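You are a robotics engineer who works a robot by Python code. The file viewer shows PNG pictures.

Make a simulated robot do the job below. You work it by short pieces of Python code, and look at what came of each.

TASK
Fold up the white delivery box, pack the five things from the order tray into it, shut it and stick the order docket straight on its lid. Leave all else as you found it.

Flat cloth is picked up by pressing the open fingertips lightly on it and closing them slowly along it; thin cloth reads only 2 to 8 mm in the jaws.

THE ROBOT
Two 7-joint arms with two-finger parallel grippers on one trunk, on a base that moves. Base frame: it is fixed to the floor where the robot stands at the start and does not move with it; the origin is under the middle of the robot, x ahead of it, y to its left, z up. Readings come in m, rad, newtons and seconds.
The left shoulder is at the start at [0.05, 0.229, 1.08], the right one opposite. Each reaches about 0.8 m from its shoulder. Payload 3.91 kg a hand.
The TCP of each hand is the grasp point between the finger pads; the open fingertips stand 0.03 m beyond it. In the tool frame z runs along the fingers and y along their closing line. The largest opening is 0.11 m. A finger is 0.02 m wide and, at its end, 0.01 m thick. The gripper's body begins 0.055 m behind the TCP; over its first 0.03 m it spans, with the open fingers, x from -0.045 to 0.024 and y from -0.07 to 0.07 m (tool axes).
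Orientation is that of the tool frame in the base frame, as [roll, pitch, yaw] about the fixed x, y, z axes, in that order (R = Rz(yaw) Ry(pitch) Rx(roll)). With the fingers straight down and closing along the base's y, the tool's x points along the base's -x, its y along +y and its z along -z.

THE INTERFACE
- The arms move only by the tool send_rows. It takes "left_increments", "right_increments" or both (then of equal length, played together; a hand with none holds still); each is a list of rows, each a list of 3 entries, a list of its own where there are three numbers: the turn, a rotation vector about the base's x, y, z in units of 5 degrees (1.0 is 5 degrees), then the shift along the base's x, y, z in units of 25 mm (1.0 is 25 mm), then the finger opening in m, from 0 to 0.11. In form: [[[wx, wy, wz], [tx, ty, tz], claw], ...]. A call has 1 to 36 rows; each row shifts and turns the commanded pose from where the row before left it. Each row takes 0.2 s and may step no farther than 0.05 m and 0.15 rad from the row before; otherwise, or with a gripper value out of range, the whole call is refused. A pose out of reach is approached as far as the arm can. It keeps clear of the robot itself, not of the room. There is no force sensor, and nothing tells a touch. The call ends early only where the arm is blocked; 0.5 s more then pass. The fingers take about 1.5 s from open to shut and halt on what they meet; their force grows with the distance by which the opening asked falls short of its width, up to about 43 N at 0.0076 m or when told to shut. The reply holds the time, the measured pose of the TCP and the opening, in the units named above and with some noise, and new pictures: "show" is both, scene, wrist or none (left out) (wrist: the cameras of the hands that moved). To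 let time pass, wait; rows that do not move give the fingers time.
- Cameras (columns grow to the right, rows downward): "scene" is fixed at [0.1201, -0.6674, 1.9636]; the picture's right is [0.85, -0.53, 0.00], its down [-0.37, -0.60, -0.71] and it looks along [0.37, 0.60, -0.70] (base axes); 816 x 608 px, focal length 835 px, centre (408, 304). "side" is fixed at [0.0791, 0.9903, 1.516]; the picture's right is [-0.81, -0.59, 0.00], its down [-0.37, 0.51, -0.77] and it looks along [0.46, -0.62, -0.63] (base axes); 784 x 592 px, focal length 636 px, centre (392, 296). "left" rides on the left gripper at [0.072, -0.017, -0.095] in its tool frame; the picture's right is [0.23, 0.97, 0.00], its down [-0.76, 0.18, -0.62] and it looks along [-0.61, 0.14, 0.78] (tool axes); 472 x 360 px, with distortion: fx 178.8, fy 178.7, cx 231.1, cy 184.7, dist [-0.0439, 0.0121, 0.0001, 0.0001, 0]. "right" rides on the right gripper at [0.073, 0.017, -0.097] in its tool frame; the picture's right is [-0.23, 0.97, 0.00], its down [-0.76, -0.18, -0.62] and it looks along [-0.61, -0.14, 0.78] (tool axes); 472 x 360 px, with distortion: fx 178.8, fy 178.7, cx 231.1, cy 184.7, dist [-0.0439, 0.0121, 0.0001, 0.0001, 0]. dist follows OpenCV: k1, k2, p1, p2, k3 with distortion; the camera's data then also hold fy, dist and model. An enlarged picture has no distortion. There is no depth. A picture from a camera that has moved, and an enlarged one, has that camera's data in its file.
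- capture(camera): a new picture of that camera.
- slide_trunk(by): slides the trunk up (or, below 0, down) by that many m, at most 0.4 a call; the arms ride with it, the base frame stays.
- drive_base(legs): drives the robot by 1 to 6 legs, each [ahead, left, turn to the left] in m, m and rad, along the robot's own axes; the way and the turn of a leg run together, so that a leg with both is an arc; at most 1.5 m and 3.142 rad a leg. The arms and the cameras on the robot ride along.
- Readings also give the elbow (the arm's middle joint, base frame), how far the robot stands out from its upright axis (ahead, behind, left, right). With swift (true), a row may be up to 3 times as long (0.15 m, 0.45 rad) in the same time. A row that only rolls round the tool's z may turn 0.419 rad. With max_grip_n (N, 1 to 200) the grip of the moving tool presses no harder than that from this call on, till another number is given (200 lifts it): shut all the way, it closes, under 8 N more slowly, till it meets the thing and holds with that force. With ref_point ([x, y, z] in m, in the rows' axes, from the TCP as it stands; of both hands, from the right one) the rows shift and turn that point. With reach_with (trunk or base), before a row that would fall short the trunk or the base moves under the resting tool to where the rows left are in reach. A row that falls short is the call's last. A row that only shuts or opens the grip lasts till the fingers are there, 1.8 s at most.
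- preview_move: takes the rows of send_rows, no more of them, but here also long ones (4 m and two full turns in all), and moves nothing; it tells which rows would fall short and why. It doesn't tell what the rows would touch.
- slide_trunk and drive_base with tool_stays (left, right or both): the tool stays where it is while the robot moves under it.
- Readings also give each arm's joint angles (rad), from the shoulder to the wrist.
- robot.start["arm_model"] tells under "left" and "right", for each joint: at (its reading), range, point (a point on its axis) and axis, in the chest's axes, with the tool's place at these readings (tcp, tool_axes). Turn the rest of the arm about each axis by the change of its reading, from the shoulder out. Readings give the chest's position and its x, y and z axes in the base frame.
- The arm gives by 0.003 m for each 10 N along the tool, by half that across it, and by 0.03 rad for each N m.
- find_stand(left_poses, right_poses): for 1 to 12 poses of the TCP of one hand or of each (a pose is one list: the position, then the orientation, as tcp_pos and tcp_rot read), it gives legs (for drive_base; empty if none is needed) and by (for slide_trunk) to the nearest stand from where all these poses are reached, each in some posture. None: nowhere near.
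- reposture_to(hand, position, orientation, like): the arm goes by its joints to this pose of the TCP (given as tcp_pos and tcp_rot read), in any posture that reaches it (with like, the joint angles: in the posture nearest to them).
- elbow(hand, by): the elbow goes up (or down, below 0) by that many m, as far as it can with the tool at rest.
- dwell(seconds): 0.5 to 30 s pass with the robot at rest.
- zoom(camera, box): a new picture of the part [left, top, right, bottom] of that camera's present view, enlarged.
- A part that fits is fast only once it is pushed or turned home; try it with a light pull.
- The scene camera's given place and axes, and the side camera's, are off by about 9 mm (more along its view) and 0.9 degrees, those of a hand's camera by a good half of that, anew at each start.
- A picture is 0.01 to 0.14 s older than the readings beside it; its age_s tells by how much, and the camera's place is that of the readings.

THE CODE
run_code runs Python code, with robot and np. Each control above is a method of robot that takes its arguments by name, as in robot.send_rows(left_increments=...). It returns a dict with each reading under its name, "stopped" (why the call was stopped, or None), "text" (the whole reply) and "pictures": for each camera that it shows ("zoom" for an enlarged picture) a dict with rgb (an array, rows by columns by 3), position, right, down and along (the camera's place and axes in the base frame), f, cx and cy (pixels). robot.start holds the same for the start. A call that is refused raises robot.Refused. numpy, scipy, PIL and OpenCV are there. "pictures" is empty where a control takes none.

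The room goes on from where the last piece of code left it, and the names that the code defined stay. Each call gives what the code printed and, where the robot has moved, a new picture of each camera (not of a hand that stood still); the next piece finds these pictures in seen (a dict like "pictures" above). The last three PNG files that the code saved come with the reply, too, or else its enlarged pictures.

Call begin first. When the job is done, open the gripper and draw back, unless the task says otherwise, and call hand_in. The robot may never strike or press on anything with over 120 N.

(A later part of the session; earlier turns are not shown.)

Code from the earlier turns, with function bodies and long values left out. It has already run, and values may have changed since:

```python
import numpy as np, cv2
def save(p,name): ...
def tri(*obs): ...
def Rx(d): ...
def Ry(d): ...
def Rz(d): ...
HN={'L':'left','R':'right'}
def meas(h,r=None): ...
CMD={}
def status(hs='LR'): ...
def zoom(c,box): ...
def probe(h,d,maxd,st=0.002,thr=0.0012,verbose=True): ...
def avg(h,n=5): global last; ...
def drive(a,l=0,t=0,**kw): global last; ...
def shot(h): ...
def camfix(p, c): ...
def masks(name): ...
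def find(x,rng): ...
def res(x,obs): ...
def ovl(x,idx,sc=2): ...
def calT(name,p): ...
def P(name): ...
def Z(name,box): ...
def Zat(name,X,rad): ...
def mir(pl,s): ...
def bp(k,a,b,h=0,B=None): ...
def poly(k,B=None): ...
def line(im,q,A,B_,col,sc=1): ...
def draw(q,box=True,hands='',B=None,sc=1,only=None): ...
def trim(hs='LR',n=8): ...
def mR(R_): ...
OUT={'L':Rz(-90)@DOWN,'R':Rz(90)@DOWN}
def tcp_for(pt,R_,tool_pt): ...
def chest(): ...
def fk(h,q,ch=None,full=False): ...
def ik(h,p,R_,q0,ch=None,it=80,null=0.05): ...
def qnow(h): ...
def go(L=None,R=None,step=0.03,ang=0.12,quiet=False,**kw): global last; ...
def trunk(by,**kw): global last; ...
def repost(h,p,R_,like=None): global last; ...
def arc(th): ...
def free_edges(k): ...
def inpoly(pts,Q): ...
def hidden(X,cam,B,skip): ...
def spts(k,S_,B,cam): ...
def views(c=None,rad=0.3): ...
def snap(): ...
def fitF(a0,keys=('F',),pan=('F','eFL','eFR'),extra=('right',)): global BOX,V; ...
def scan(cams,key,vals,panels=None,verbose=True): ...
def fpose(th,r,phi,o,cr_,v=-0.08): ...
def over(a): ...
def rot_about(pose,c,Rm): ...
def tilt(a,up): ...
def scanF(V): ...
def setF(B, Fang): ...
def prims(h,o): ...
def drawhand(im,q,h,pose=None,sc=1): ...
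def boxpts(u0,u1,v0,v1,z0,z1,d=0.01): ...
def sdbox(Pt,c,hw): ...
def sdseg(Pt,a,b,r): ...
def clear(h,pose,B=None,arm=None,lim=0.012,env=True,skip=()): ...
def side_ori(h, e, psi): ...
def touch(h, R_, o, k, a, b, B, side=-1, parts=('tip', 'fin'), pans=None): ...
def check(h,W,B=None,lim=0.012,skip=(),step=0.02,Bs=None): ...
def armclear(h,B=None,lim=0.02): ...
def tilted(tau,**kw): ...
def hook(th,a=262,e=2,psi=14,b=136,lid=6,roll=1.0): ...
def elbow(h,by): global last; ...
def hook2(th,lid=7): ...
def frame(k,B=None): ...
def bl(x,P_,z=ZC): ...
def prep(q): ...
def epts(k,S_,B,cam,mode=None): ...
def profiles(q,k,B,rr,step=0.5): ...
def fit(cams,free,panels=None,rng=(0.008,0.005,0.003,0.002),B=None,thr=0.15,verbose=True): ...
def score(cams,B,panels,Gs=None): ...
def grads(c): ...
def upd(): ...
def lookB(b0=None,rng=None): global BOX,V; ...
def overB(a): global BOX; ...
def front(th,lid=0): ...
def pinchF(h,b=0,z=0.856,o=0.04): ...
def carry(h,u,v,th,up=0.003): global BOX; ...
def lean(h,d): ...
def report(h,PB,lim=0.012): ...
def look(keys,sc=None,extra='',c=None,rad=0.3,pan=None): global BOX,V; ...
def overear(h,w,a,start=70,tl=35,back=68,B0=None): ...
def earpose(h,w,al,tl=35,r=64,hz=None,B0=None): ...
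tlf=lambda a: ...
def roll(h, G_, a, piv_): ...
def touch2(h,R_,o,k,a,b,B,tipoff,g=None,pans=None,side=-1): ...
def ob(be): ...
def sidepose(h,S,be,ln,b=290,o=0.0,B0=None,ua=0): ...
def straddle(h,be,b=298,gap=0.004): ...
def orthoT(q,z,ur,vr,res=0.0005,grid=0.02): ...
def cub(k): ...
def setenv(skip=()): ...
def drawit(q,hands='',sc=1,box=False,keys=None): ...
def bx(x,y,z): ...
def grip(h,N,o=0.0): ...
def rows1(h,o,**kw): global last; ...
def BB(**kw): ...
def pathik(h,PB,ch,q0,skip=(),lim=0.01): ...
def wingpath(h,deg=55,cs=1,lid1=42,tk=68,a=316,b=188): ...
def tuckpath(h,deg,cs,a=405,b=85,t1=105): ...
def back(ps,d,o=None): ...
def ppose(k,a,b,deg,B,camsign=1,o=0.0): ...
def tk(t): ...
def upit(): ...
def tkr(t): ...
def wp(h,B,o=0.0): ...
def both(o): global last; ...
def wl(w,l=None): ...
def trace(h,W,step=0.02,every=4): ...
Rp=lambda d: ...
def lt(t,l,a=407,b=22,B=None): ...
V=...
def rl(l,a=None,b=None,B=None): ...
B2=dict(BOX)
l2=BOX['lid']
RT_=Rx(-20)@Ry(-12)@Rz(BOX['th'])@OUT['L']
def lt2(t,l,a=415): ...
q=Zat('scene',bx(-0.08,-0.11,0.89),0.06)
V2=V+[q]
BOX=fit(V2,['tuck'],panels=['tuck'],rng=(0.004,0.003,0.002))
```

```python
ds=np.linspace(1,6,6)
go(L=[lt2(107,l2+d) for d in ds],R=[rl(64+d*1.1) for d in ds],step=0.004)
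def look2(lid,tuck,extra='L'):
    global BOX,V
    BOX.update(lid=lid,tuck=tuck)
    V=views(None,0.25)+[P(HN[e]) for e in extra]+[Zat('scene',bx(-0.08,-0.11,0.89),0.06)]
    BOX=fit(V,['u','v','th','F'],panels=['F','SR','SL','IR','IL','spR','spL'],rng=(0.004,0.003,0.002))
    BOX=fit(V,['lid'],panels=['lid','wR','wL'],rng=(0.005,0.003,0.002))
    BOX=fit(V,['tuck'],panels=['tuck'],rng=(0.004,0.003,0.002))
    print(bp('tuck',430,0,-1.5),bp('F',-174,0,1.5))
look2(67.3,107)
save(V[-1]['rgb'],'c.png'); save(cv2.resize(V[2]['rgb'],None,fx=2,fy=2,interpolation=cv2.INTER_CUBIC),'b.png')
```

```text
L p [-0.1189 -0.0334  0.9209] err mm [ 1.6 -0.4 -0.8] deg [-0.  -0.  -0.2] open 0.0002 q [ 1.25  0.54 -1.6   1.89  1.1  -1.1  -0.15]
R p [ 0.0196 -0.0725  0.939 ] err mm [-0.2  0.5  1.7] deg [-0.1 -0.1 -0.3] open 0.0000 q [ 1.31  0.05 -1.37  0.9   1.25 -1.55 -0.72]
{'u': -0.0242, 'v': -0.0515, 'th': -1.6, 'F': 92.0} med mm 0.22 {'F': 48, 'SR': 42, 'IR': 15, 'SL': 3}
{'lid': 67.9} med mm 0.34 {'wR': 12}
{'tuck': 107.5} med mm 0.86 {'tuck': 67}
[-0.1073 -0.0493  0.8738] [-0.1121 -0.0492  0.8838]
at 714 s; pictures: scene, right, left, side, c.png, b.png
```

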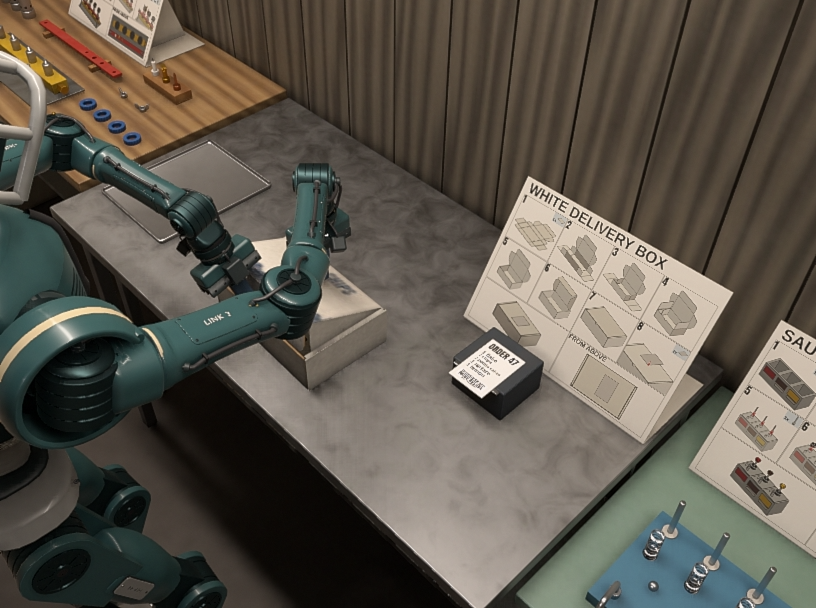

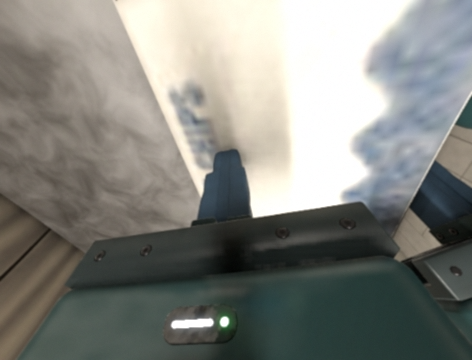

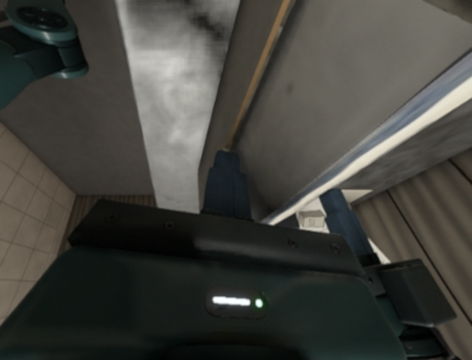

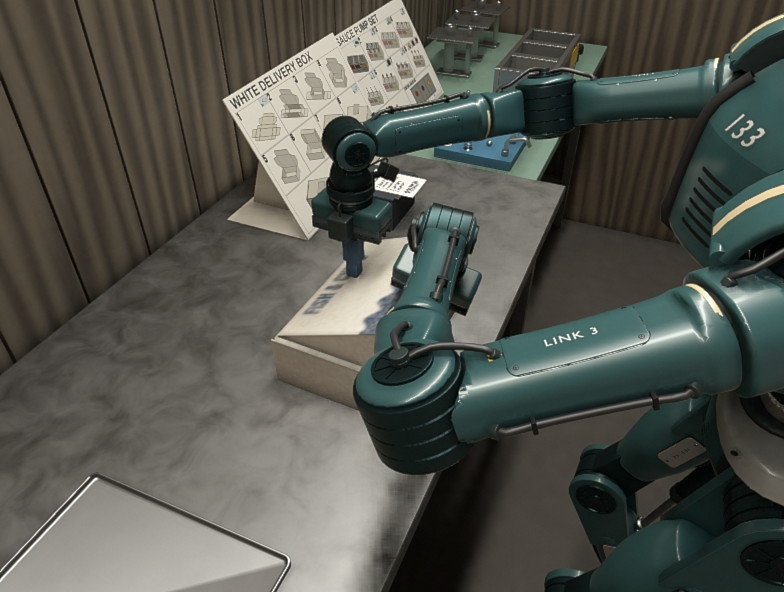

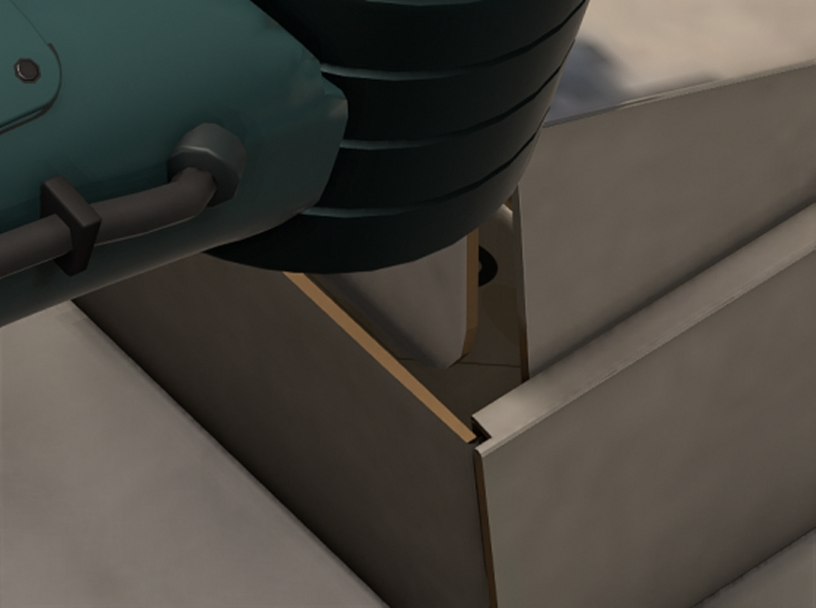

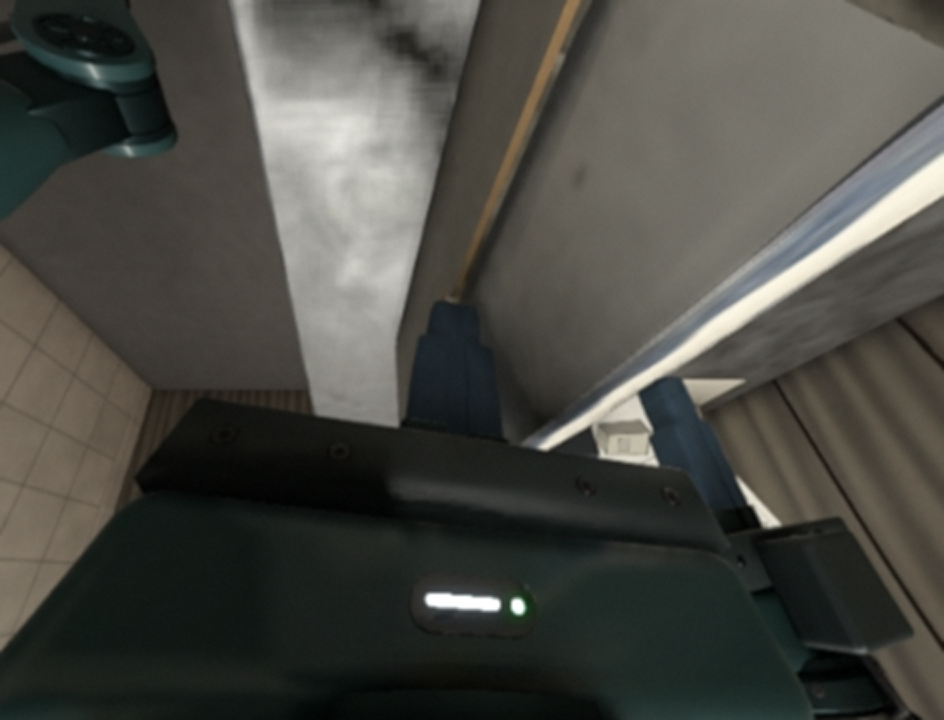

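```python
pL0=CMD['L'][0].copy()
go(L=[(pL0+[-0.001,0,0],),(pL0+[-0.002,0,0],),(pL0+[-0.004,0,0.0005],),(pL0+[-0.008,0,0.002],),(pL0+[-0.014,0,0.004],)],R=[rl(l) for l in (72,73.5,75,76,77)],step=0.004)
go(L=[(pL0+[-0.04,0.02,0.02],)],step=0.012)
look2(73,98)
save(V[-1]['rgb'],'c.png'); save(draw(V[2],sc=2),'b.png')
```

```text
L p [-0.1338 -0.0327  0.9257] err mm [0.7 0.4 0. ] deg [ 0.  -0.2 -0.1] open 0.0002 q [ 1.25  0.55 -1.6   1.95  1.07 -1.12 -0.11]
R p [ 0.0185 -0.0728  0.9319] err mm [0.9 0.2 1.1] deg [-0.1 -0.1 -0.3] open 0.0000 q [ 1.3   0.06 -1.37  0.91  1.24 -1.54 -0.71]
L p [-0.1602 -0.0116  0.9415] err mm [ 0.4  1.4 -0.2] deg [-0.  -0.3 -0. ] open 0.0002 q [ 1.26  0.64 -1.59  2.09  1.06 -1.16 -0.06]
{'u': -0.024, 'v': -0.0514, 'th': -1.7, 'F': 91.6} med mm 0.29 {'F': 54, 'SR': 29, 'IR': 11, 'SL': 4}
{'lid': 75.6} med mm 1.07 {'wR': 14, 'wL': 8}
{'tuck': 103.8} med mm 0.67 {'tuck': 31}
[-0.1093 -0.049   0.8507] [-0.1124 -0.0489  0.8838]
at 717 s; pictures: scene, right, left, side, c.png, b.png
```

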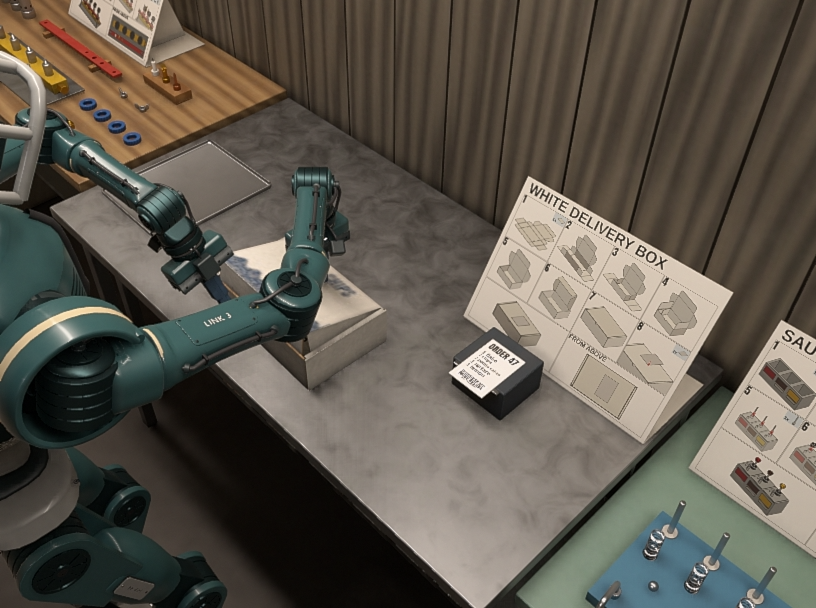

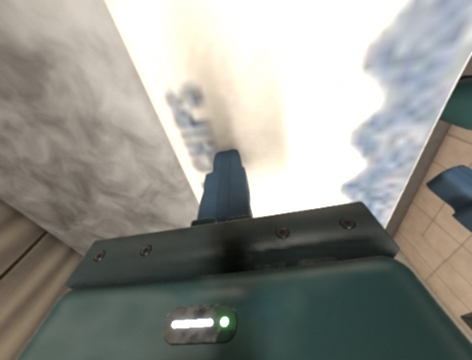

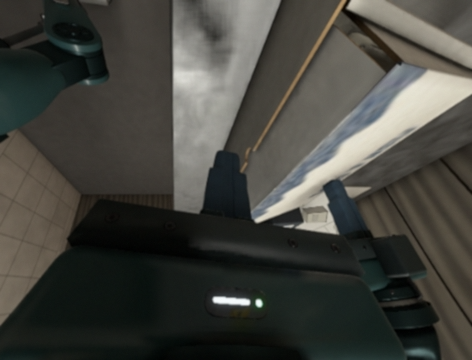

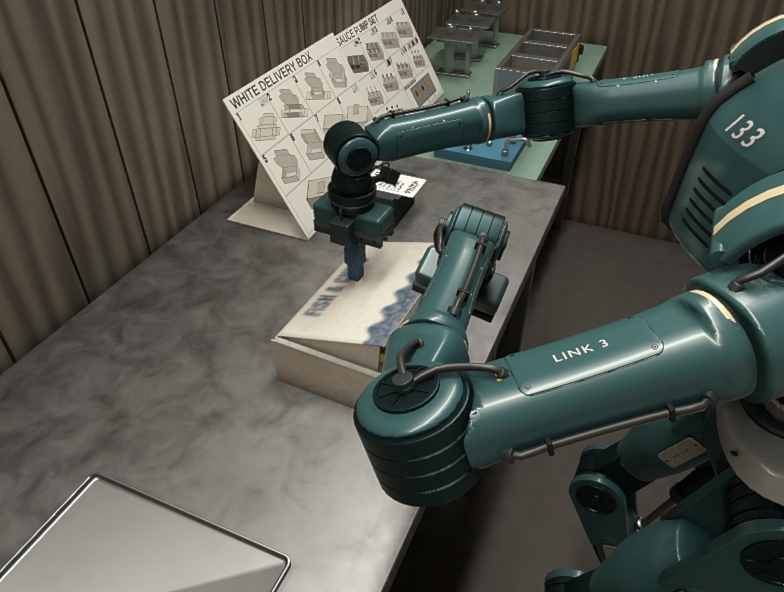

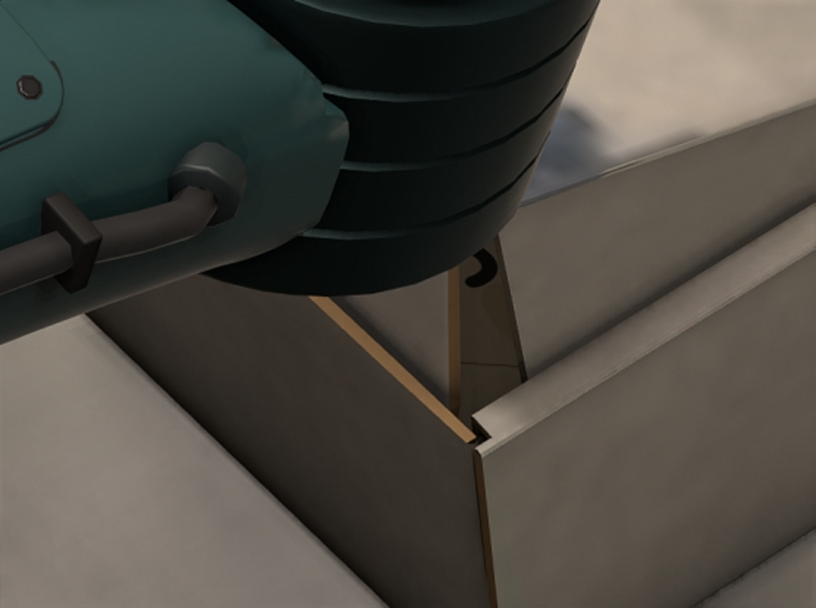

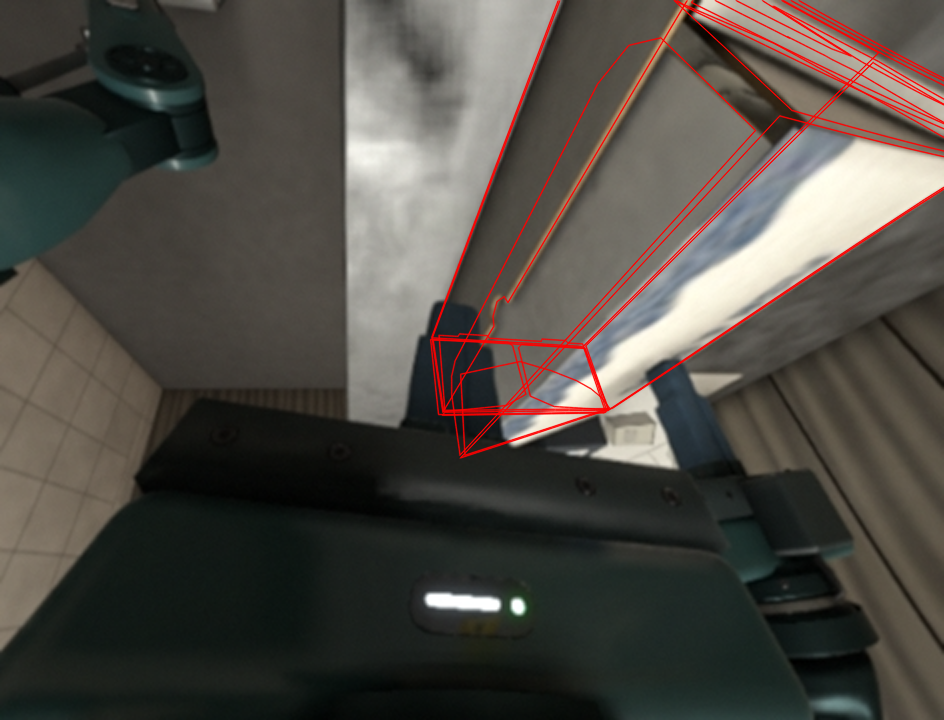

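```python
go(L=[(np.array([-0.17,0.15,1.0]),),(np.array([-0.10,0.48,0.98]),OUT['L'],0.0)])
go(R=[(CMD['R'][0]+[0.001,0,0.004],),(CMD['R'][0]+[0.002,0,0.012],)],step=0.002)
go(R=[(np.array([-0.075,-0.06,0.985]),)],step=0.015)
BOX.update(lid=73,tuck=101)
look(['u','v','th','B','lid','F'],sc=[('lid',(64,80),['lid','wR','wL'])],rad=0.22)
save(draw(V[0],hands='R'),'a.png'); save(draw(V[1],hands='R'),'b.png')
```

```text
L p [-0.1004  0.4803  0.9794] err mm [-0.4  0.3 -0.6] deg [-0.2 -0.3 -0.4] open 0.0002 q [ 1.32  1.3  -1.42  1.33  1.53 -1.46 -1.55]
R p [ 0.0188 -0.0732  0.9428] err mm [-0.8 -0.2  0. ] deg [-0.1  0.1 -0.2] open 0.0000 q [ 1.3   0.06 -1.37  0.9   1.25 -1.55 -0.72]
R p [-0.0764 -0.0602  0.9843] err mm [-1.4 -0.2 -0.7] deg [-0.1  0.1 -0.2] open 0.0000 q [ 1.28  0.22 -1.33  1.46  1.27 -1.71 -0.35]
lid = 73.0 score 47 next 13
{'u': -0.0227, 'v': -0.0542, 'th': -2.2, 'B': 89.7, 'lid': 75.2, 'F': 90.8} med mm 0.25 {'F': 74, 'tuck': 20, 'wL': 11, 'SL': 33, 'eBR': 6, 'eFR': 14, 'SR': 31, 'IR': 5, 'eBL': 3, 'IL': 2, 'wR': 2}
at 725 s; pictures: scene, right, left, side, a.png, b.png
```

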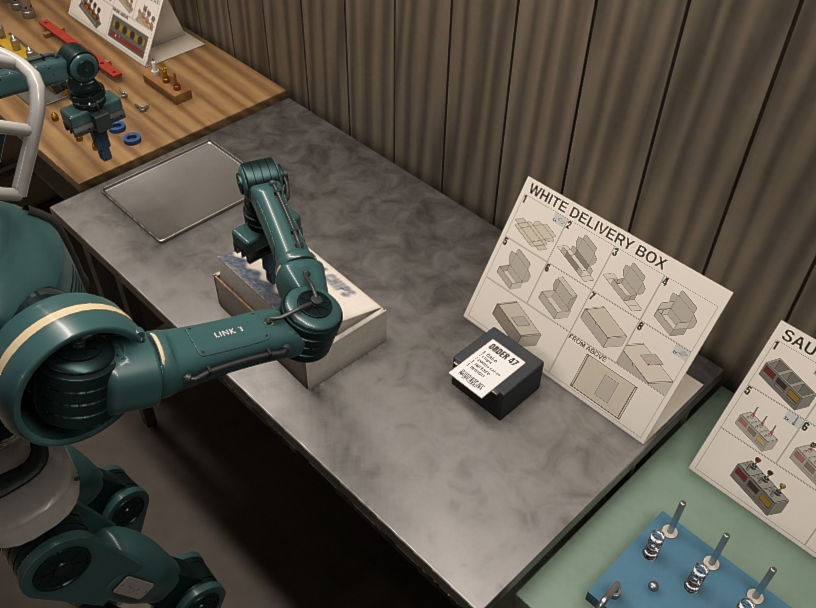

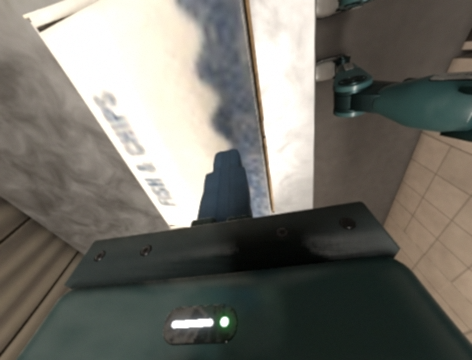

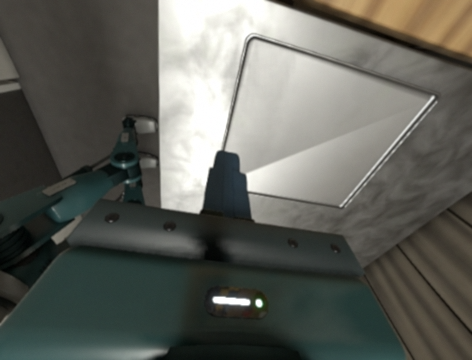

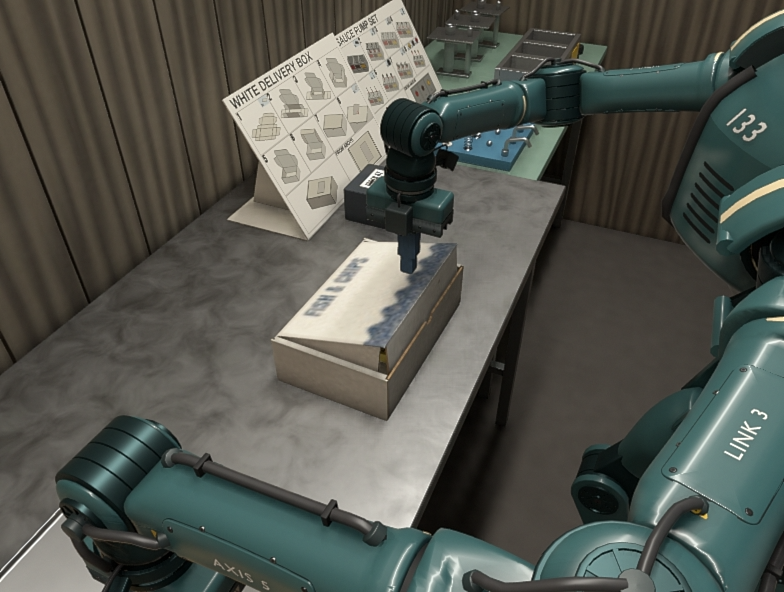

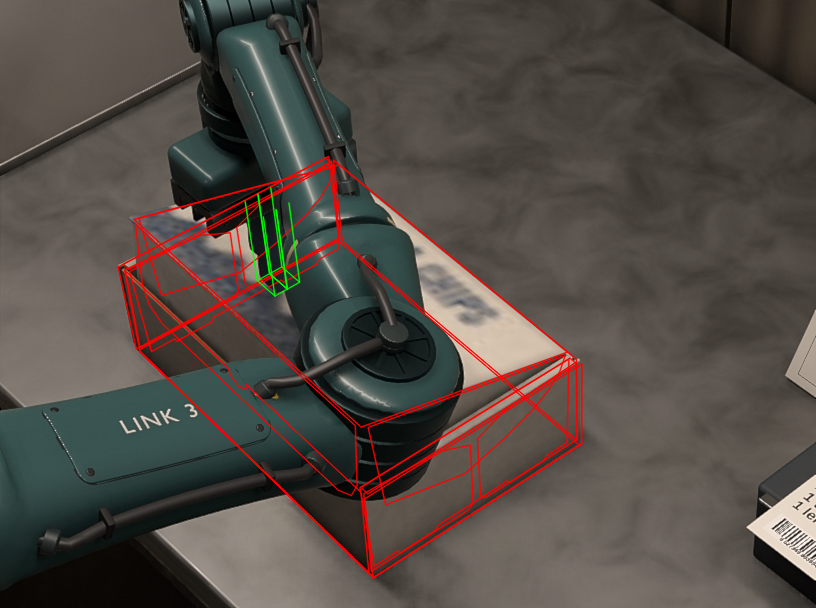

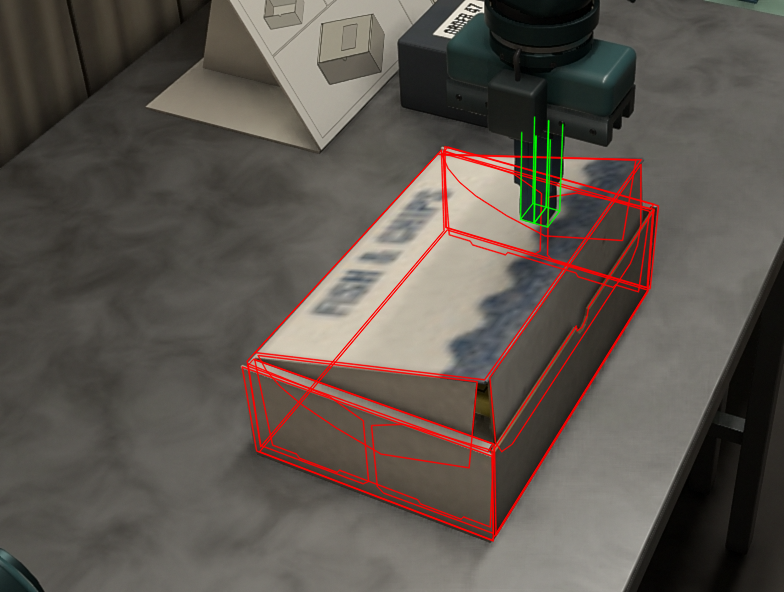

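```python
BOX.update(u=-0.0235,v=-0.0522,th=-1.9,B=89.8); B1=dict(BOX); RA,RB=338,0
go(R=[(rl(74)[0]+[0,0,0.008],rl(74)[1])],step=0.01); trim('R',4)
go(R=[rl(l) for l in np.linspace(74,85,10)],step=0.004)
BOX.update(lid=84.5,tuck=94)
V=views(None,0.2); save(draw(V[1],hands='R'),'a.png')
e=meas('R')[0]-CMD['R'][0]
if e[2]<0.003:
    go(R=[rl(l) for l in np.linspace(86,90.2,6)],step=0.003)
    BOX.update(lid=90,tuck=90)
    V=views(None,0.2); save(V[1]['rgb'],'b.png'); save(V[0]['rgb'],'c.png')
print(bp('lid',338,0,-1.5),bp('spL',0,230,-1.5),bp('F',-174,50))
```

```text
R p [-0.0797 -0.0501  0.9694] err mm [-0.5  0.4 -0.3] deg [-0.2  0.1  0.1] open 0.0000 q [ 1.28  0.2  -1.37  1.45  1.26 -1.68 -0.33]
trim R [-1.1 -0.1 -0.5] [-0.11  0.09  0.05] sd [0.2 0.6 0.3]
R p [-0.0846 -0.0504  0.9305] err mm [ 0.8 -0.1 -0.5] deg [-0.1  0.   0.1] open 0.0000 q [ 1.21  0.2  -1.4   1.44  1.21 -1.61 -0.34]
R p [-0.0859 -0.0501  0.9176] err mm [0.5 0.2 1.4] deg [-0.1  0.2  0.1] open 0.0000 q [ 1.19  0.19 -1.42  1.42  1.19 -1.59 -0.35]
[-0.0954 -0.0499  0.8871] [-0.0188  0.0888  0.8866] [-0.1129  0.0005  0.8839]
at 732 s; pictures: scene, right, side, a.png, b.png, c.png
```

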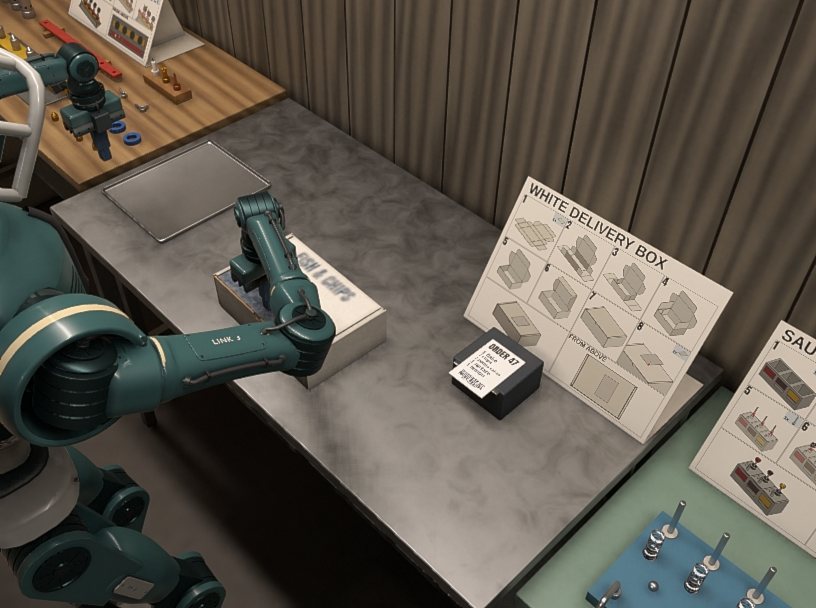

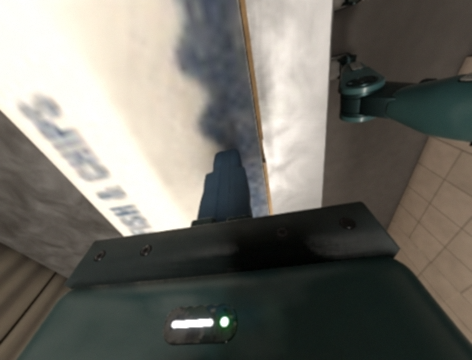

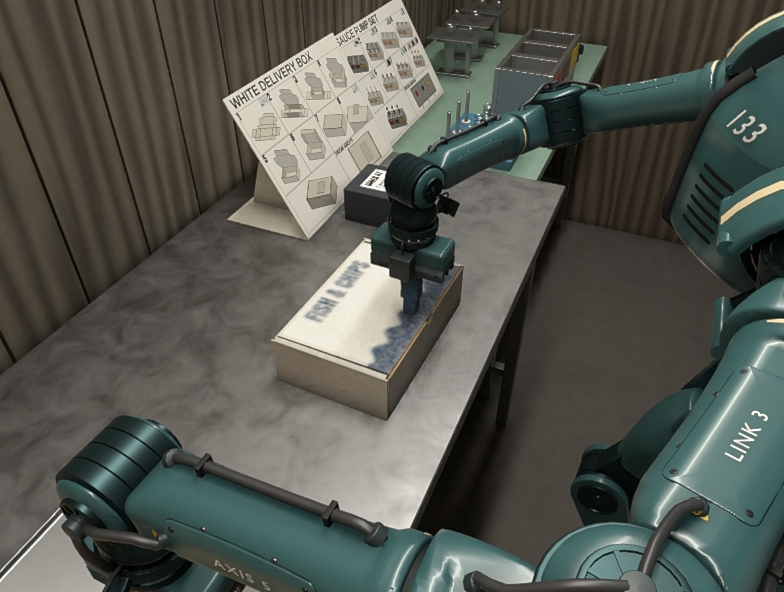

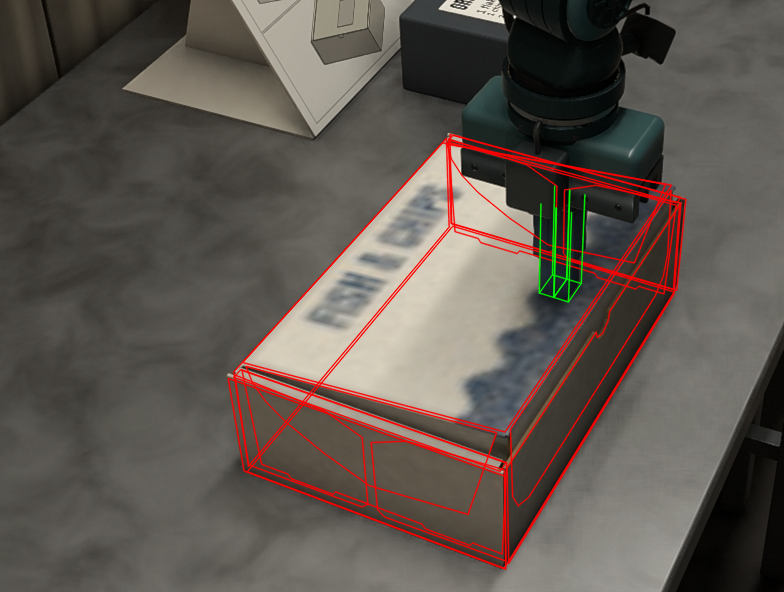

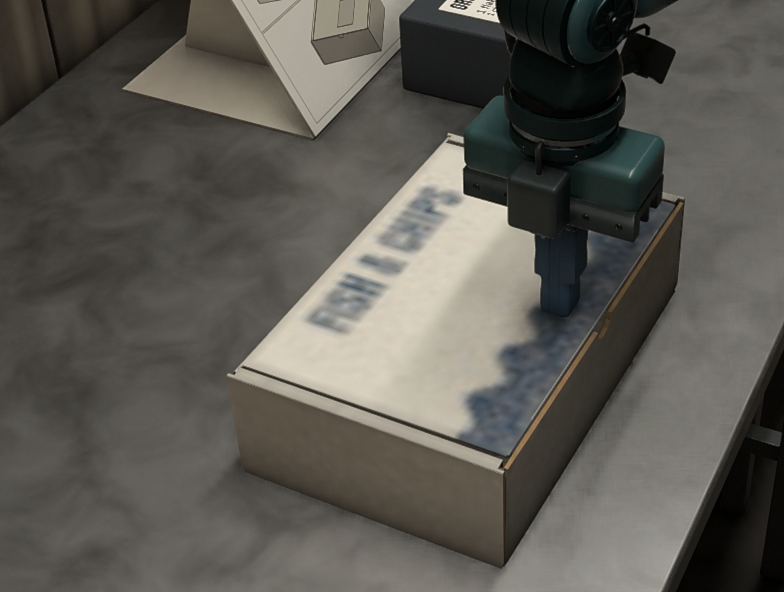

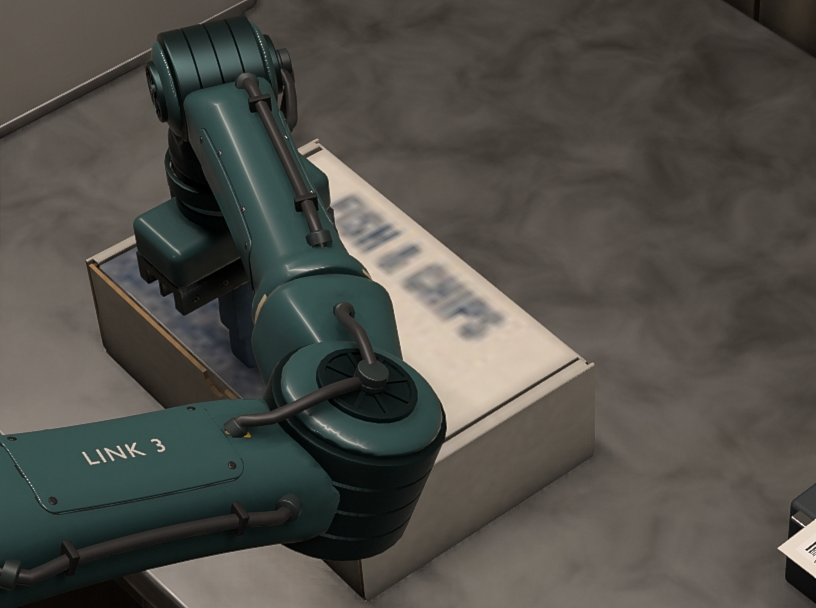

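```python
status()
p0=CMD['R'][0].copy()
go(R=[(p0+[0,0,-0.001],)]); go(R=[(p0+[0,0,-0.002],)]); go(R=[(p0+[0,0,-0.003],)])
robot.dwell(seconds=0.8)
go(R=[(p0+[0,0,0.004],),(p0+[0,0,0.02],)],step=0.004)
go(R=[(np.array([-0.07,-0.20,1.02]),),(np.array([-0.05,-0.42,1.02]),)])
robot.dwell(seconds=3)
BOX.update(lid=90,tuck=90,wL=90,wR=90)
V=views(None,0.19); save(V[1]['rgb'],'a.png'); save(V[0]['rgb'],'b.png')
q=Zat('side',bx(-0.07,0.12,0.88),0.045); q2=Zat('scene',bx(-0.07,-0.12,0.88),0.05)
save(np.hstack([q['rgb'],q2['rgb'][:592]]),'c.png')
```

```text
L p [-0.1007  0.4801  0.9793] err mm [-0.7  0.1 -0.7] deg [-0.1 -0.3 -0.3] open 0.0002 q [ 1.32  1.3  -1.42  1.34  1.53 -1.47 -1.54]
R p [-0.0859 -0.0501  0.9176] err mm [0.5 0.2 1.4] deg [-0.1  0.2  0.1] open 0.0000 q [ 1.19  0.19 -1.42  1.42  1.19 -1.59 -0.35]
R p [-0.0844 -0.0498  0.9149] err mm [ 2.   0.4 -0.3] deg [-0.1  0.1  0.1] open 0.0000 q [ 1.19  0.19 -1.42  1.42  1.19 -1.59 -0.35]
R p [-0.0844 -0.0498  0.9149] err mm [2.  0.4 0.7] deg [-0.1  0.1  0.1] open 0.0000 q [ 1.19  0.19 -1.42  1.42  1.19 -1.59 -0.35]
R p [-0.0848 -0.0502  0.9137] err mm [1.6 0.  0.5] deg [-0.1  0.  -0.1] open 0.0000 q [ 1.18  0.19 -1.42  1.42  1.18 -1.58 -0.34]
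R p [-0.0869 -0.0494  0.9372] err mm [-0.5  0.9  1. ] deg [-0.1  0.1  0.1] open 0.0000 q [ 1.22  0.2  -1.39  1.45  1.21 -1.63 -0.33]
R p [-0.0496 -0.4197  1.0197] err mm [ 0.4  0.3 -0.3] deg [ 0.2 -0.  -0. ] open 0.0000 q [ 1.28  1.01 -1.18  1.52  1.41 -1.69 -1.08]
at 742 s; pictures: scene, right, side, a.png, b.png, c.png
```

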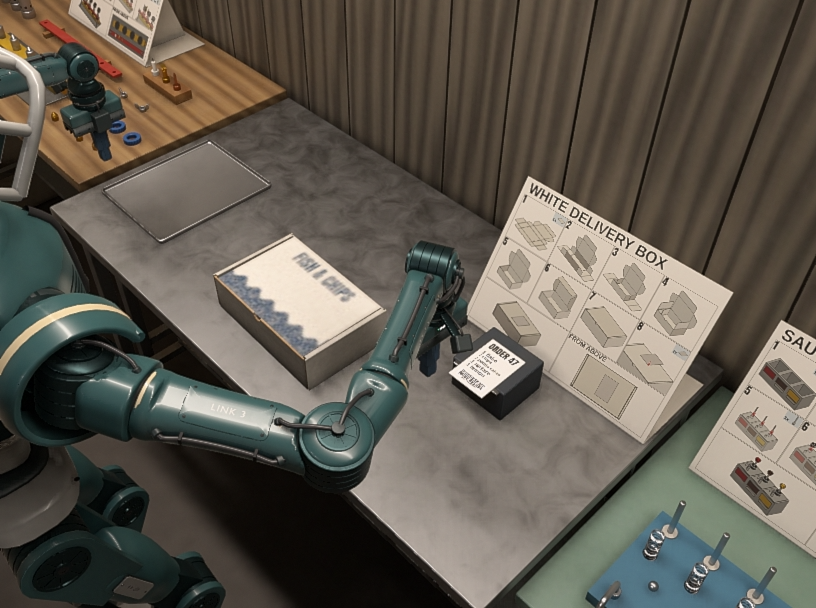

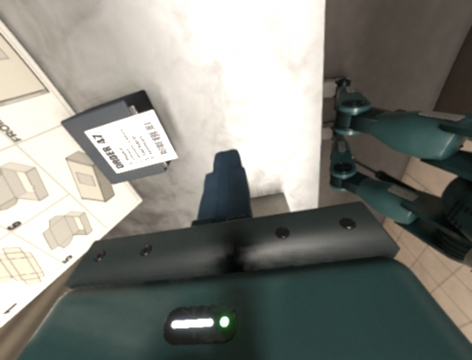

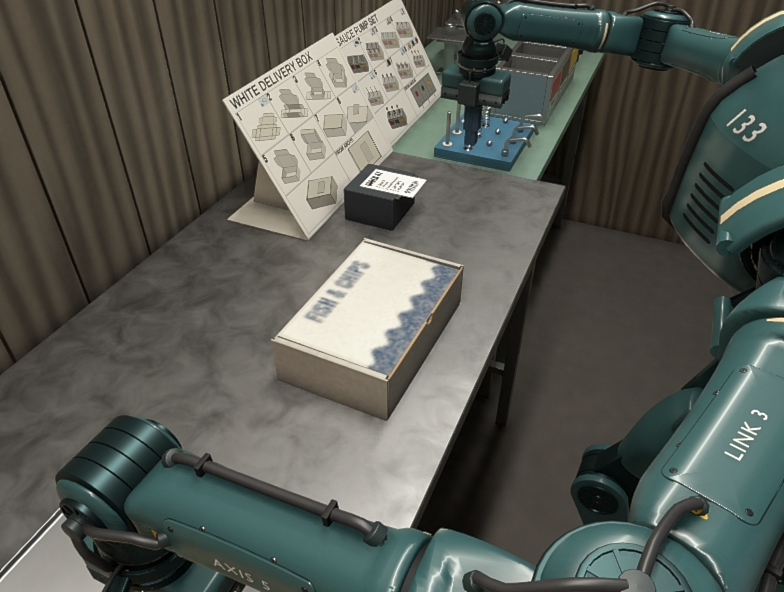

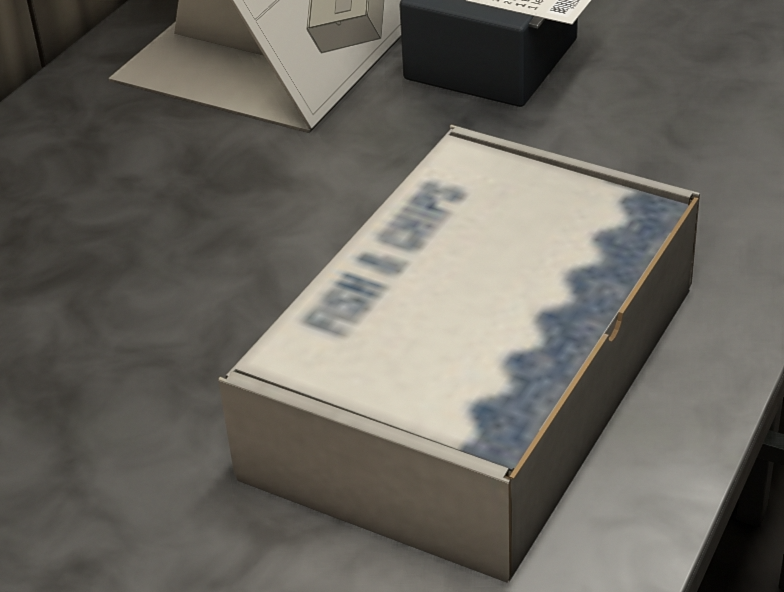

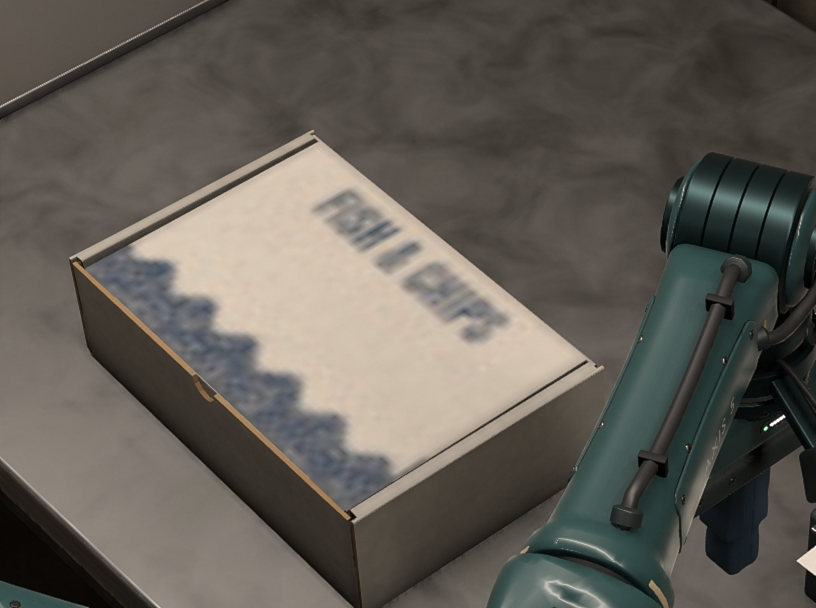

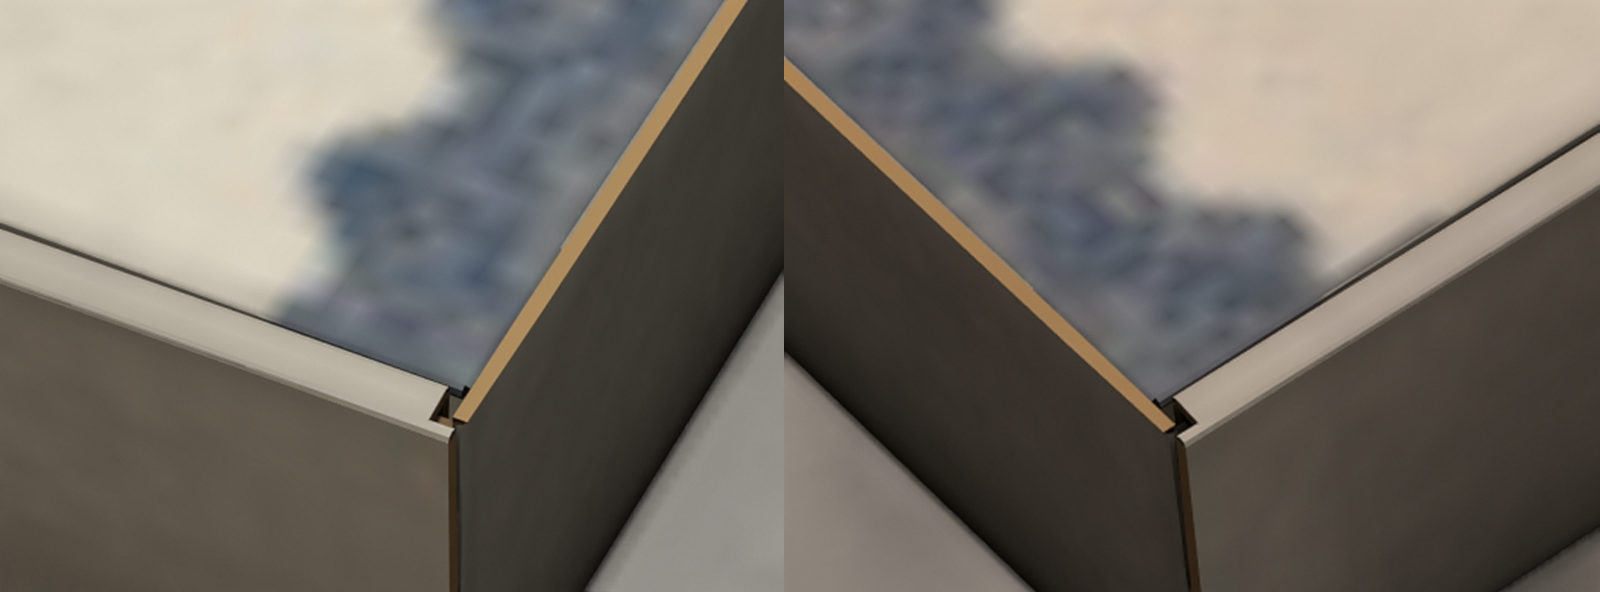

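```python
V=views(None,0.19)
BOX=fit(V,['u','v','th','F','B'],panels=['F','SR','SL','spR','spL','B'],rng=(0.004,0.003,0.002))
c=np.array([0.10,-0.417,0.865])
a=Zat('scene',c,0.07); b=Zat('side',c,0.07); r=Zat('right',c,0.08)
save(a['rgb'],'a.png'); save(b['rgb'],'b.png'); save(cv2.resize(r['rgb'],None,fx=2,fy=2,interpolation=cv2.INTER_CUBIC),'c.png')
DK={'s':a,'d':b,'r':r}
```

```text
{'u': -0.0234, 'v': -0.0526, 'th': -2.1, 'F': 90.5, 'B': 89.8} med mm 0.24 {'F': 100, 'SR': 30, 'SL': 28}
at 742 s; pictures: a.png, b.png, c.png
```

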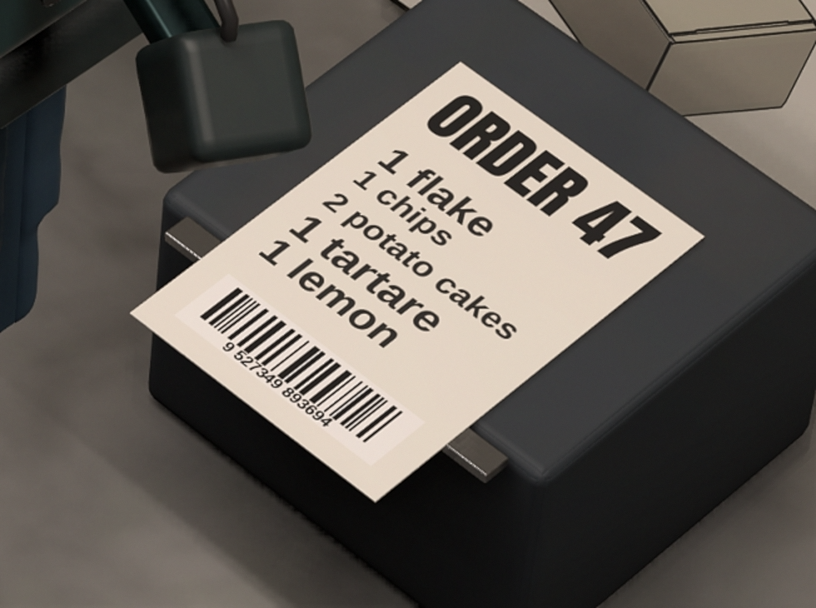

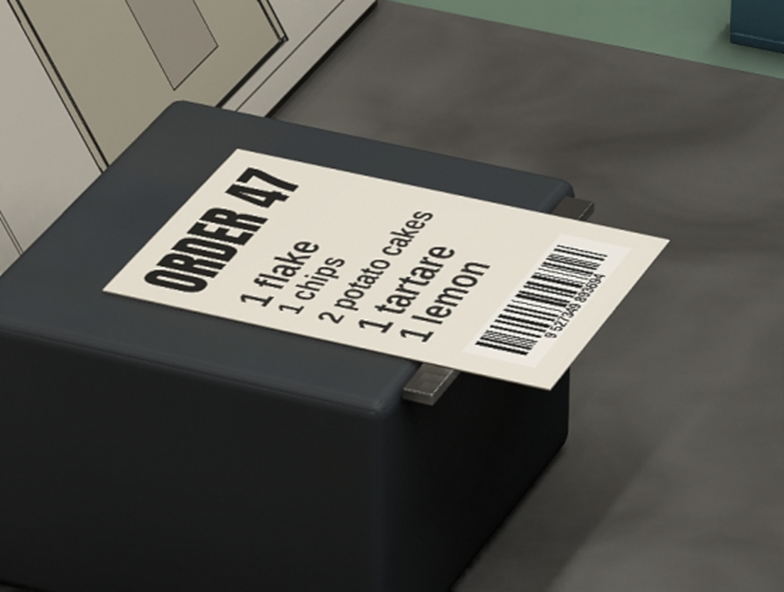

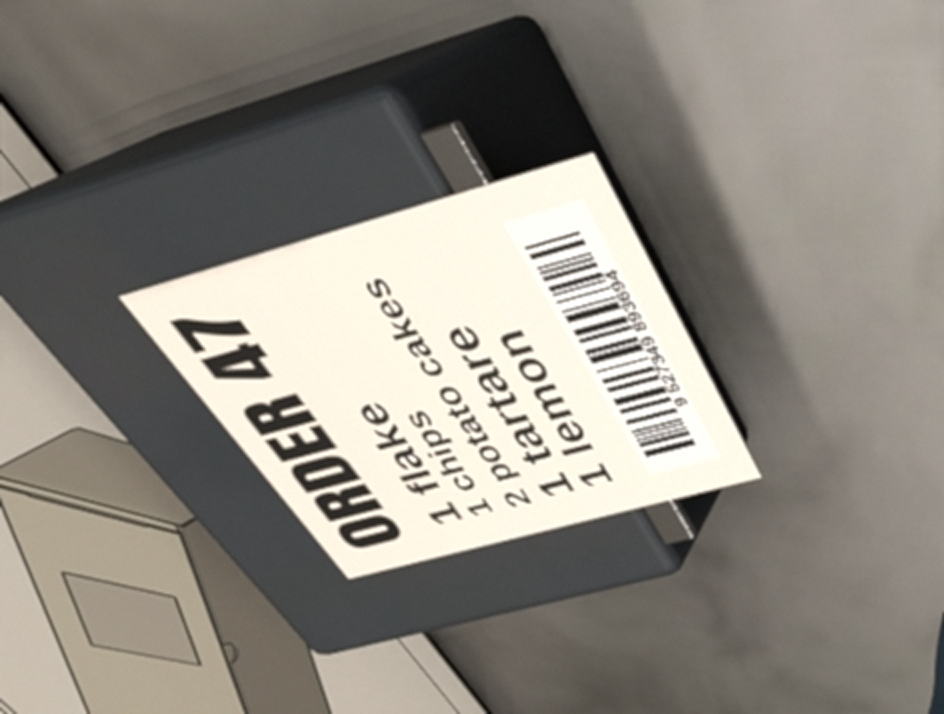

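```python
obs={'FL':((461,62),(103,290),(350,578)),'FR':((705,237),(238,149),(119,296)),'NR':((376,502),(670,240),(594,152)),'NL':((130,314),(551,390),(761,478)),'barR':((489,477),(594,204),(457,122)),'barL':((166,234),(432,397),(693,538))}
DC={}
for k,(s_,d_,r_) in obs.items():
    x,e=tri((DK['s'],*s_),(DK['d'],*d_),(DK['r'],r_[0]/2,r_[1]/2)); x2,e2=tri((DK['s'],*s_),(DK['d'],*d_)); DC[k]=x; print(k,np.round(x,4),round(e*1000,1),np.round(x2,4),round(e2*1000,1))
for a_,b_ in (('NL','FL'),('NR','FR'),('NR','NL'),('FR','FL')):
    d=DC[b_]-DC[a_]; print(a_,b_,np.round(np.linalg.norm(d),4),np.round(np.degrees(np.arctan2(d[1],d[0])),2),np.round(d[2],4))
```

```text
FL [ 0.1593 -0.3787  0.8751] 0.3 [ 0.1592 -0.3787  0.875 ] 0.2
FR [ 0.159  -0.4546  0.8753] 0.4 [ 0.1589 -0.4546  0.8752] 0.1
NR [ 0.0456 -0.4548  0.8755] 0.5 [ 0.0456 -0.455   0.8754] 0.3
NL [ 0.0458 -0.3788  0.8752] 0.7 [ 0.0455 -0.379   0.875 ] 0.4
barR [ 0.0698 -0.4666  0.8739] 0.6 [ 0.0699 -0.4669  0.8738] 0.5
barL [ 0.0702 -0.3669  0.8738] 0.6 [ 0.07   -0.3671  0.8736] 0.2
NL FL 0.1135 0.03 -0.0001
NR FR 0.1134 0.1 -0.0001
NR NL 0.076 89.91 -0.0003
FR FL 0.0759 89.83 -0.0003
at 742 s; pictures: none, as the robot has not moved
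```

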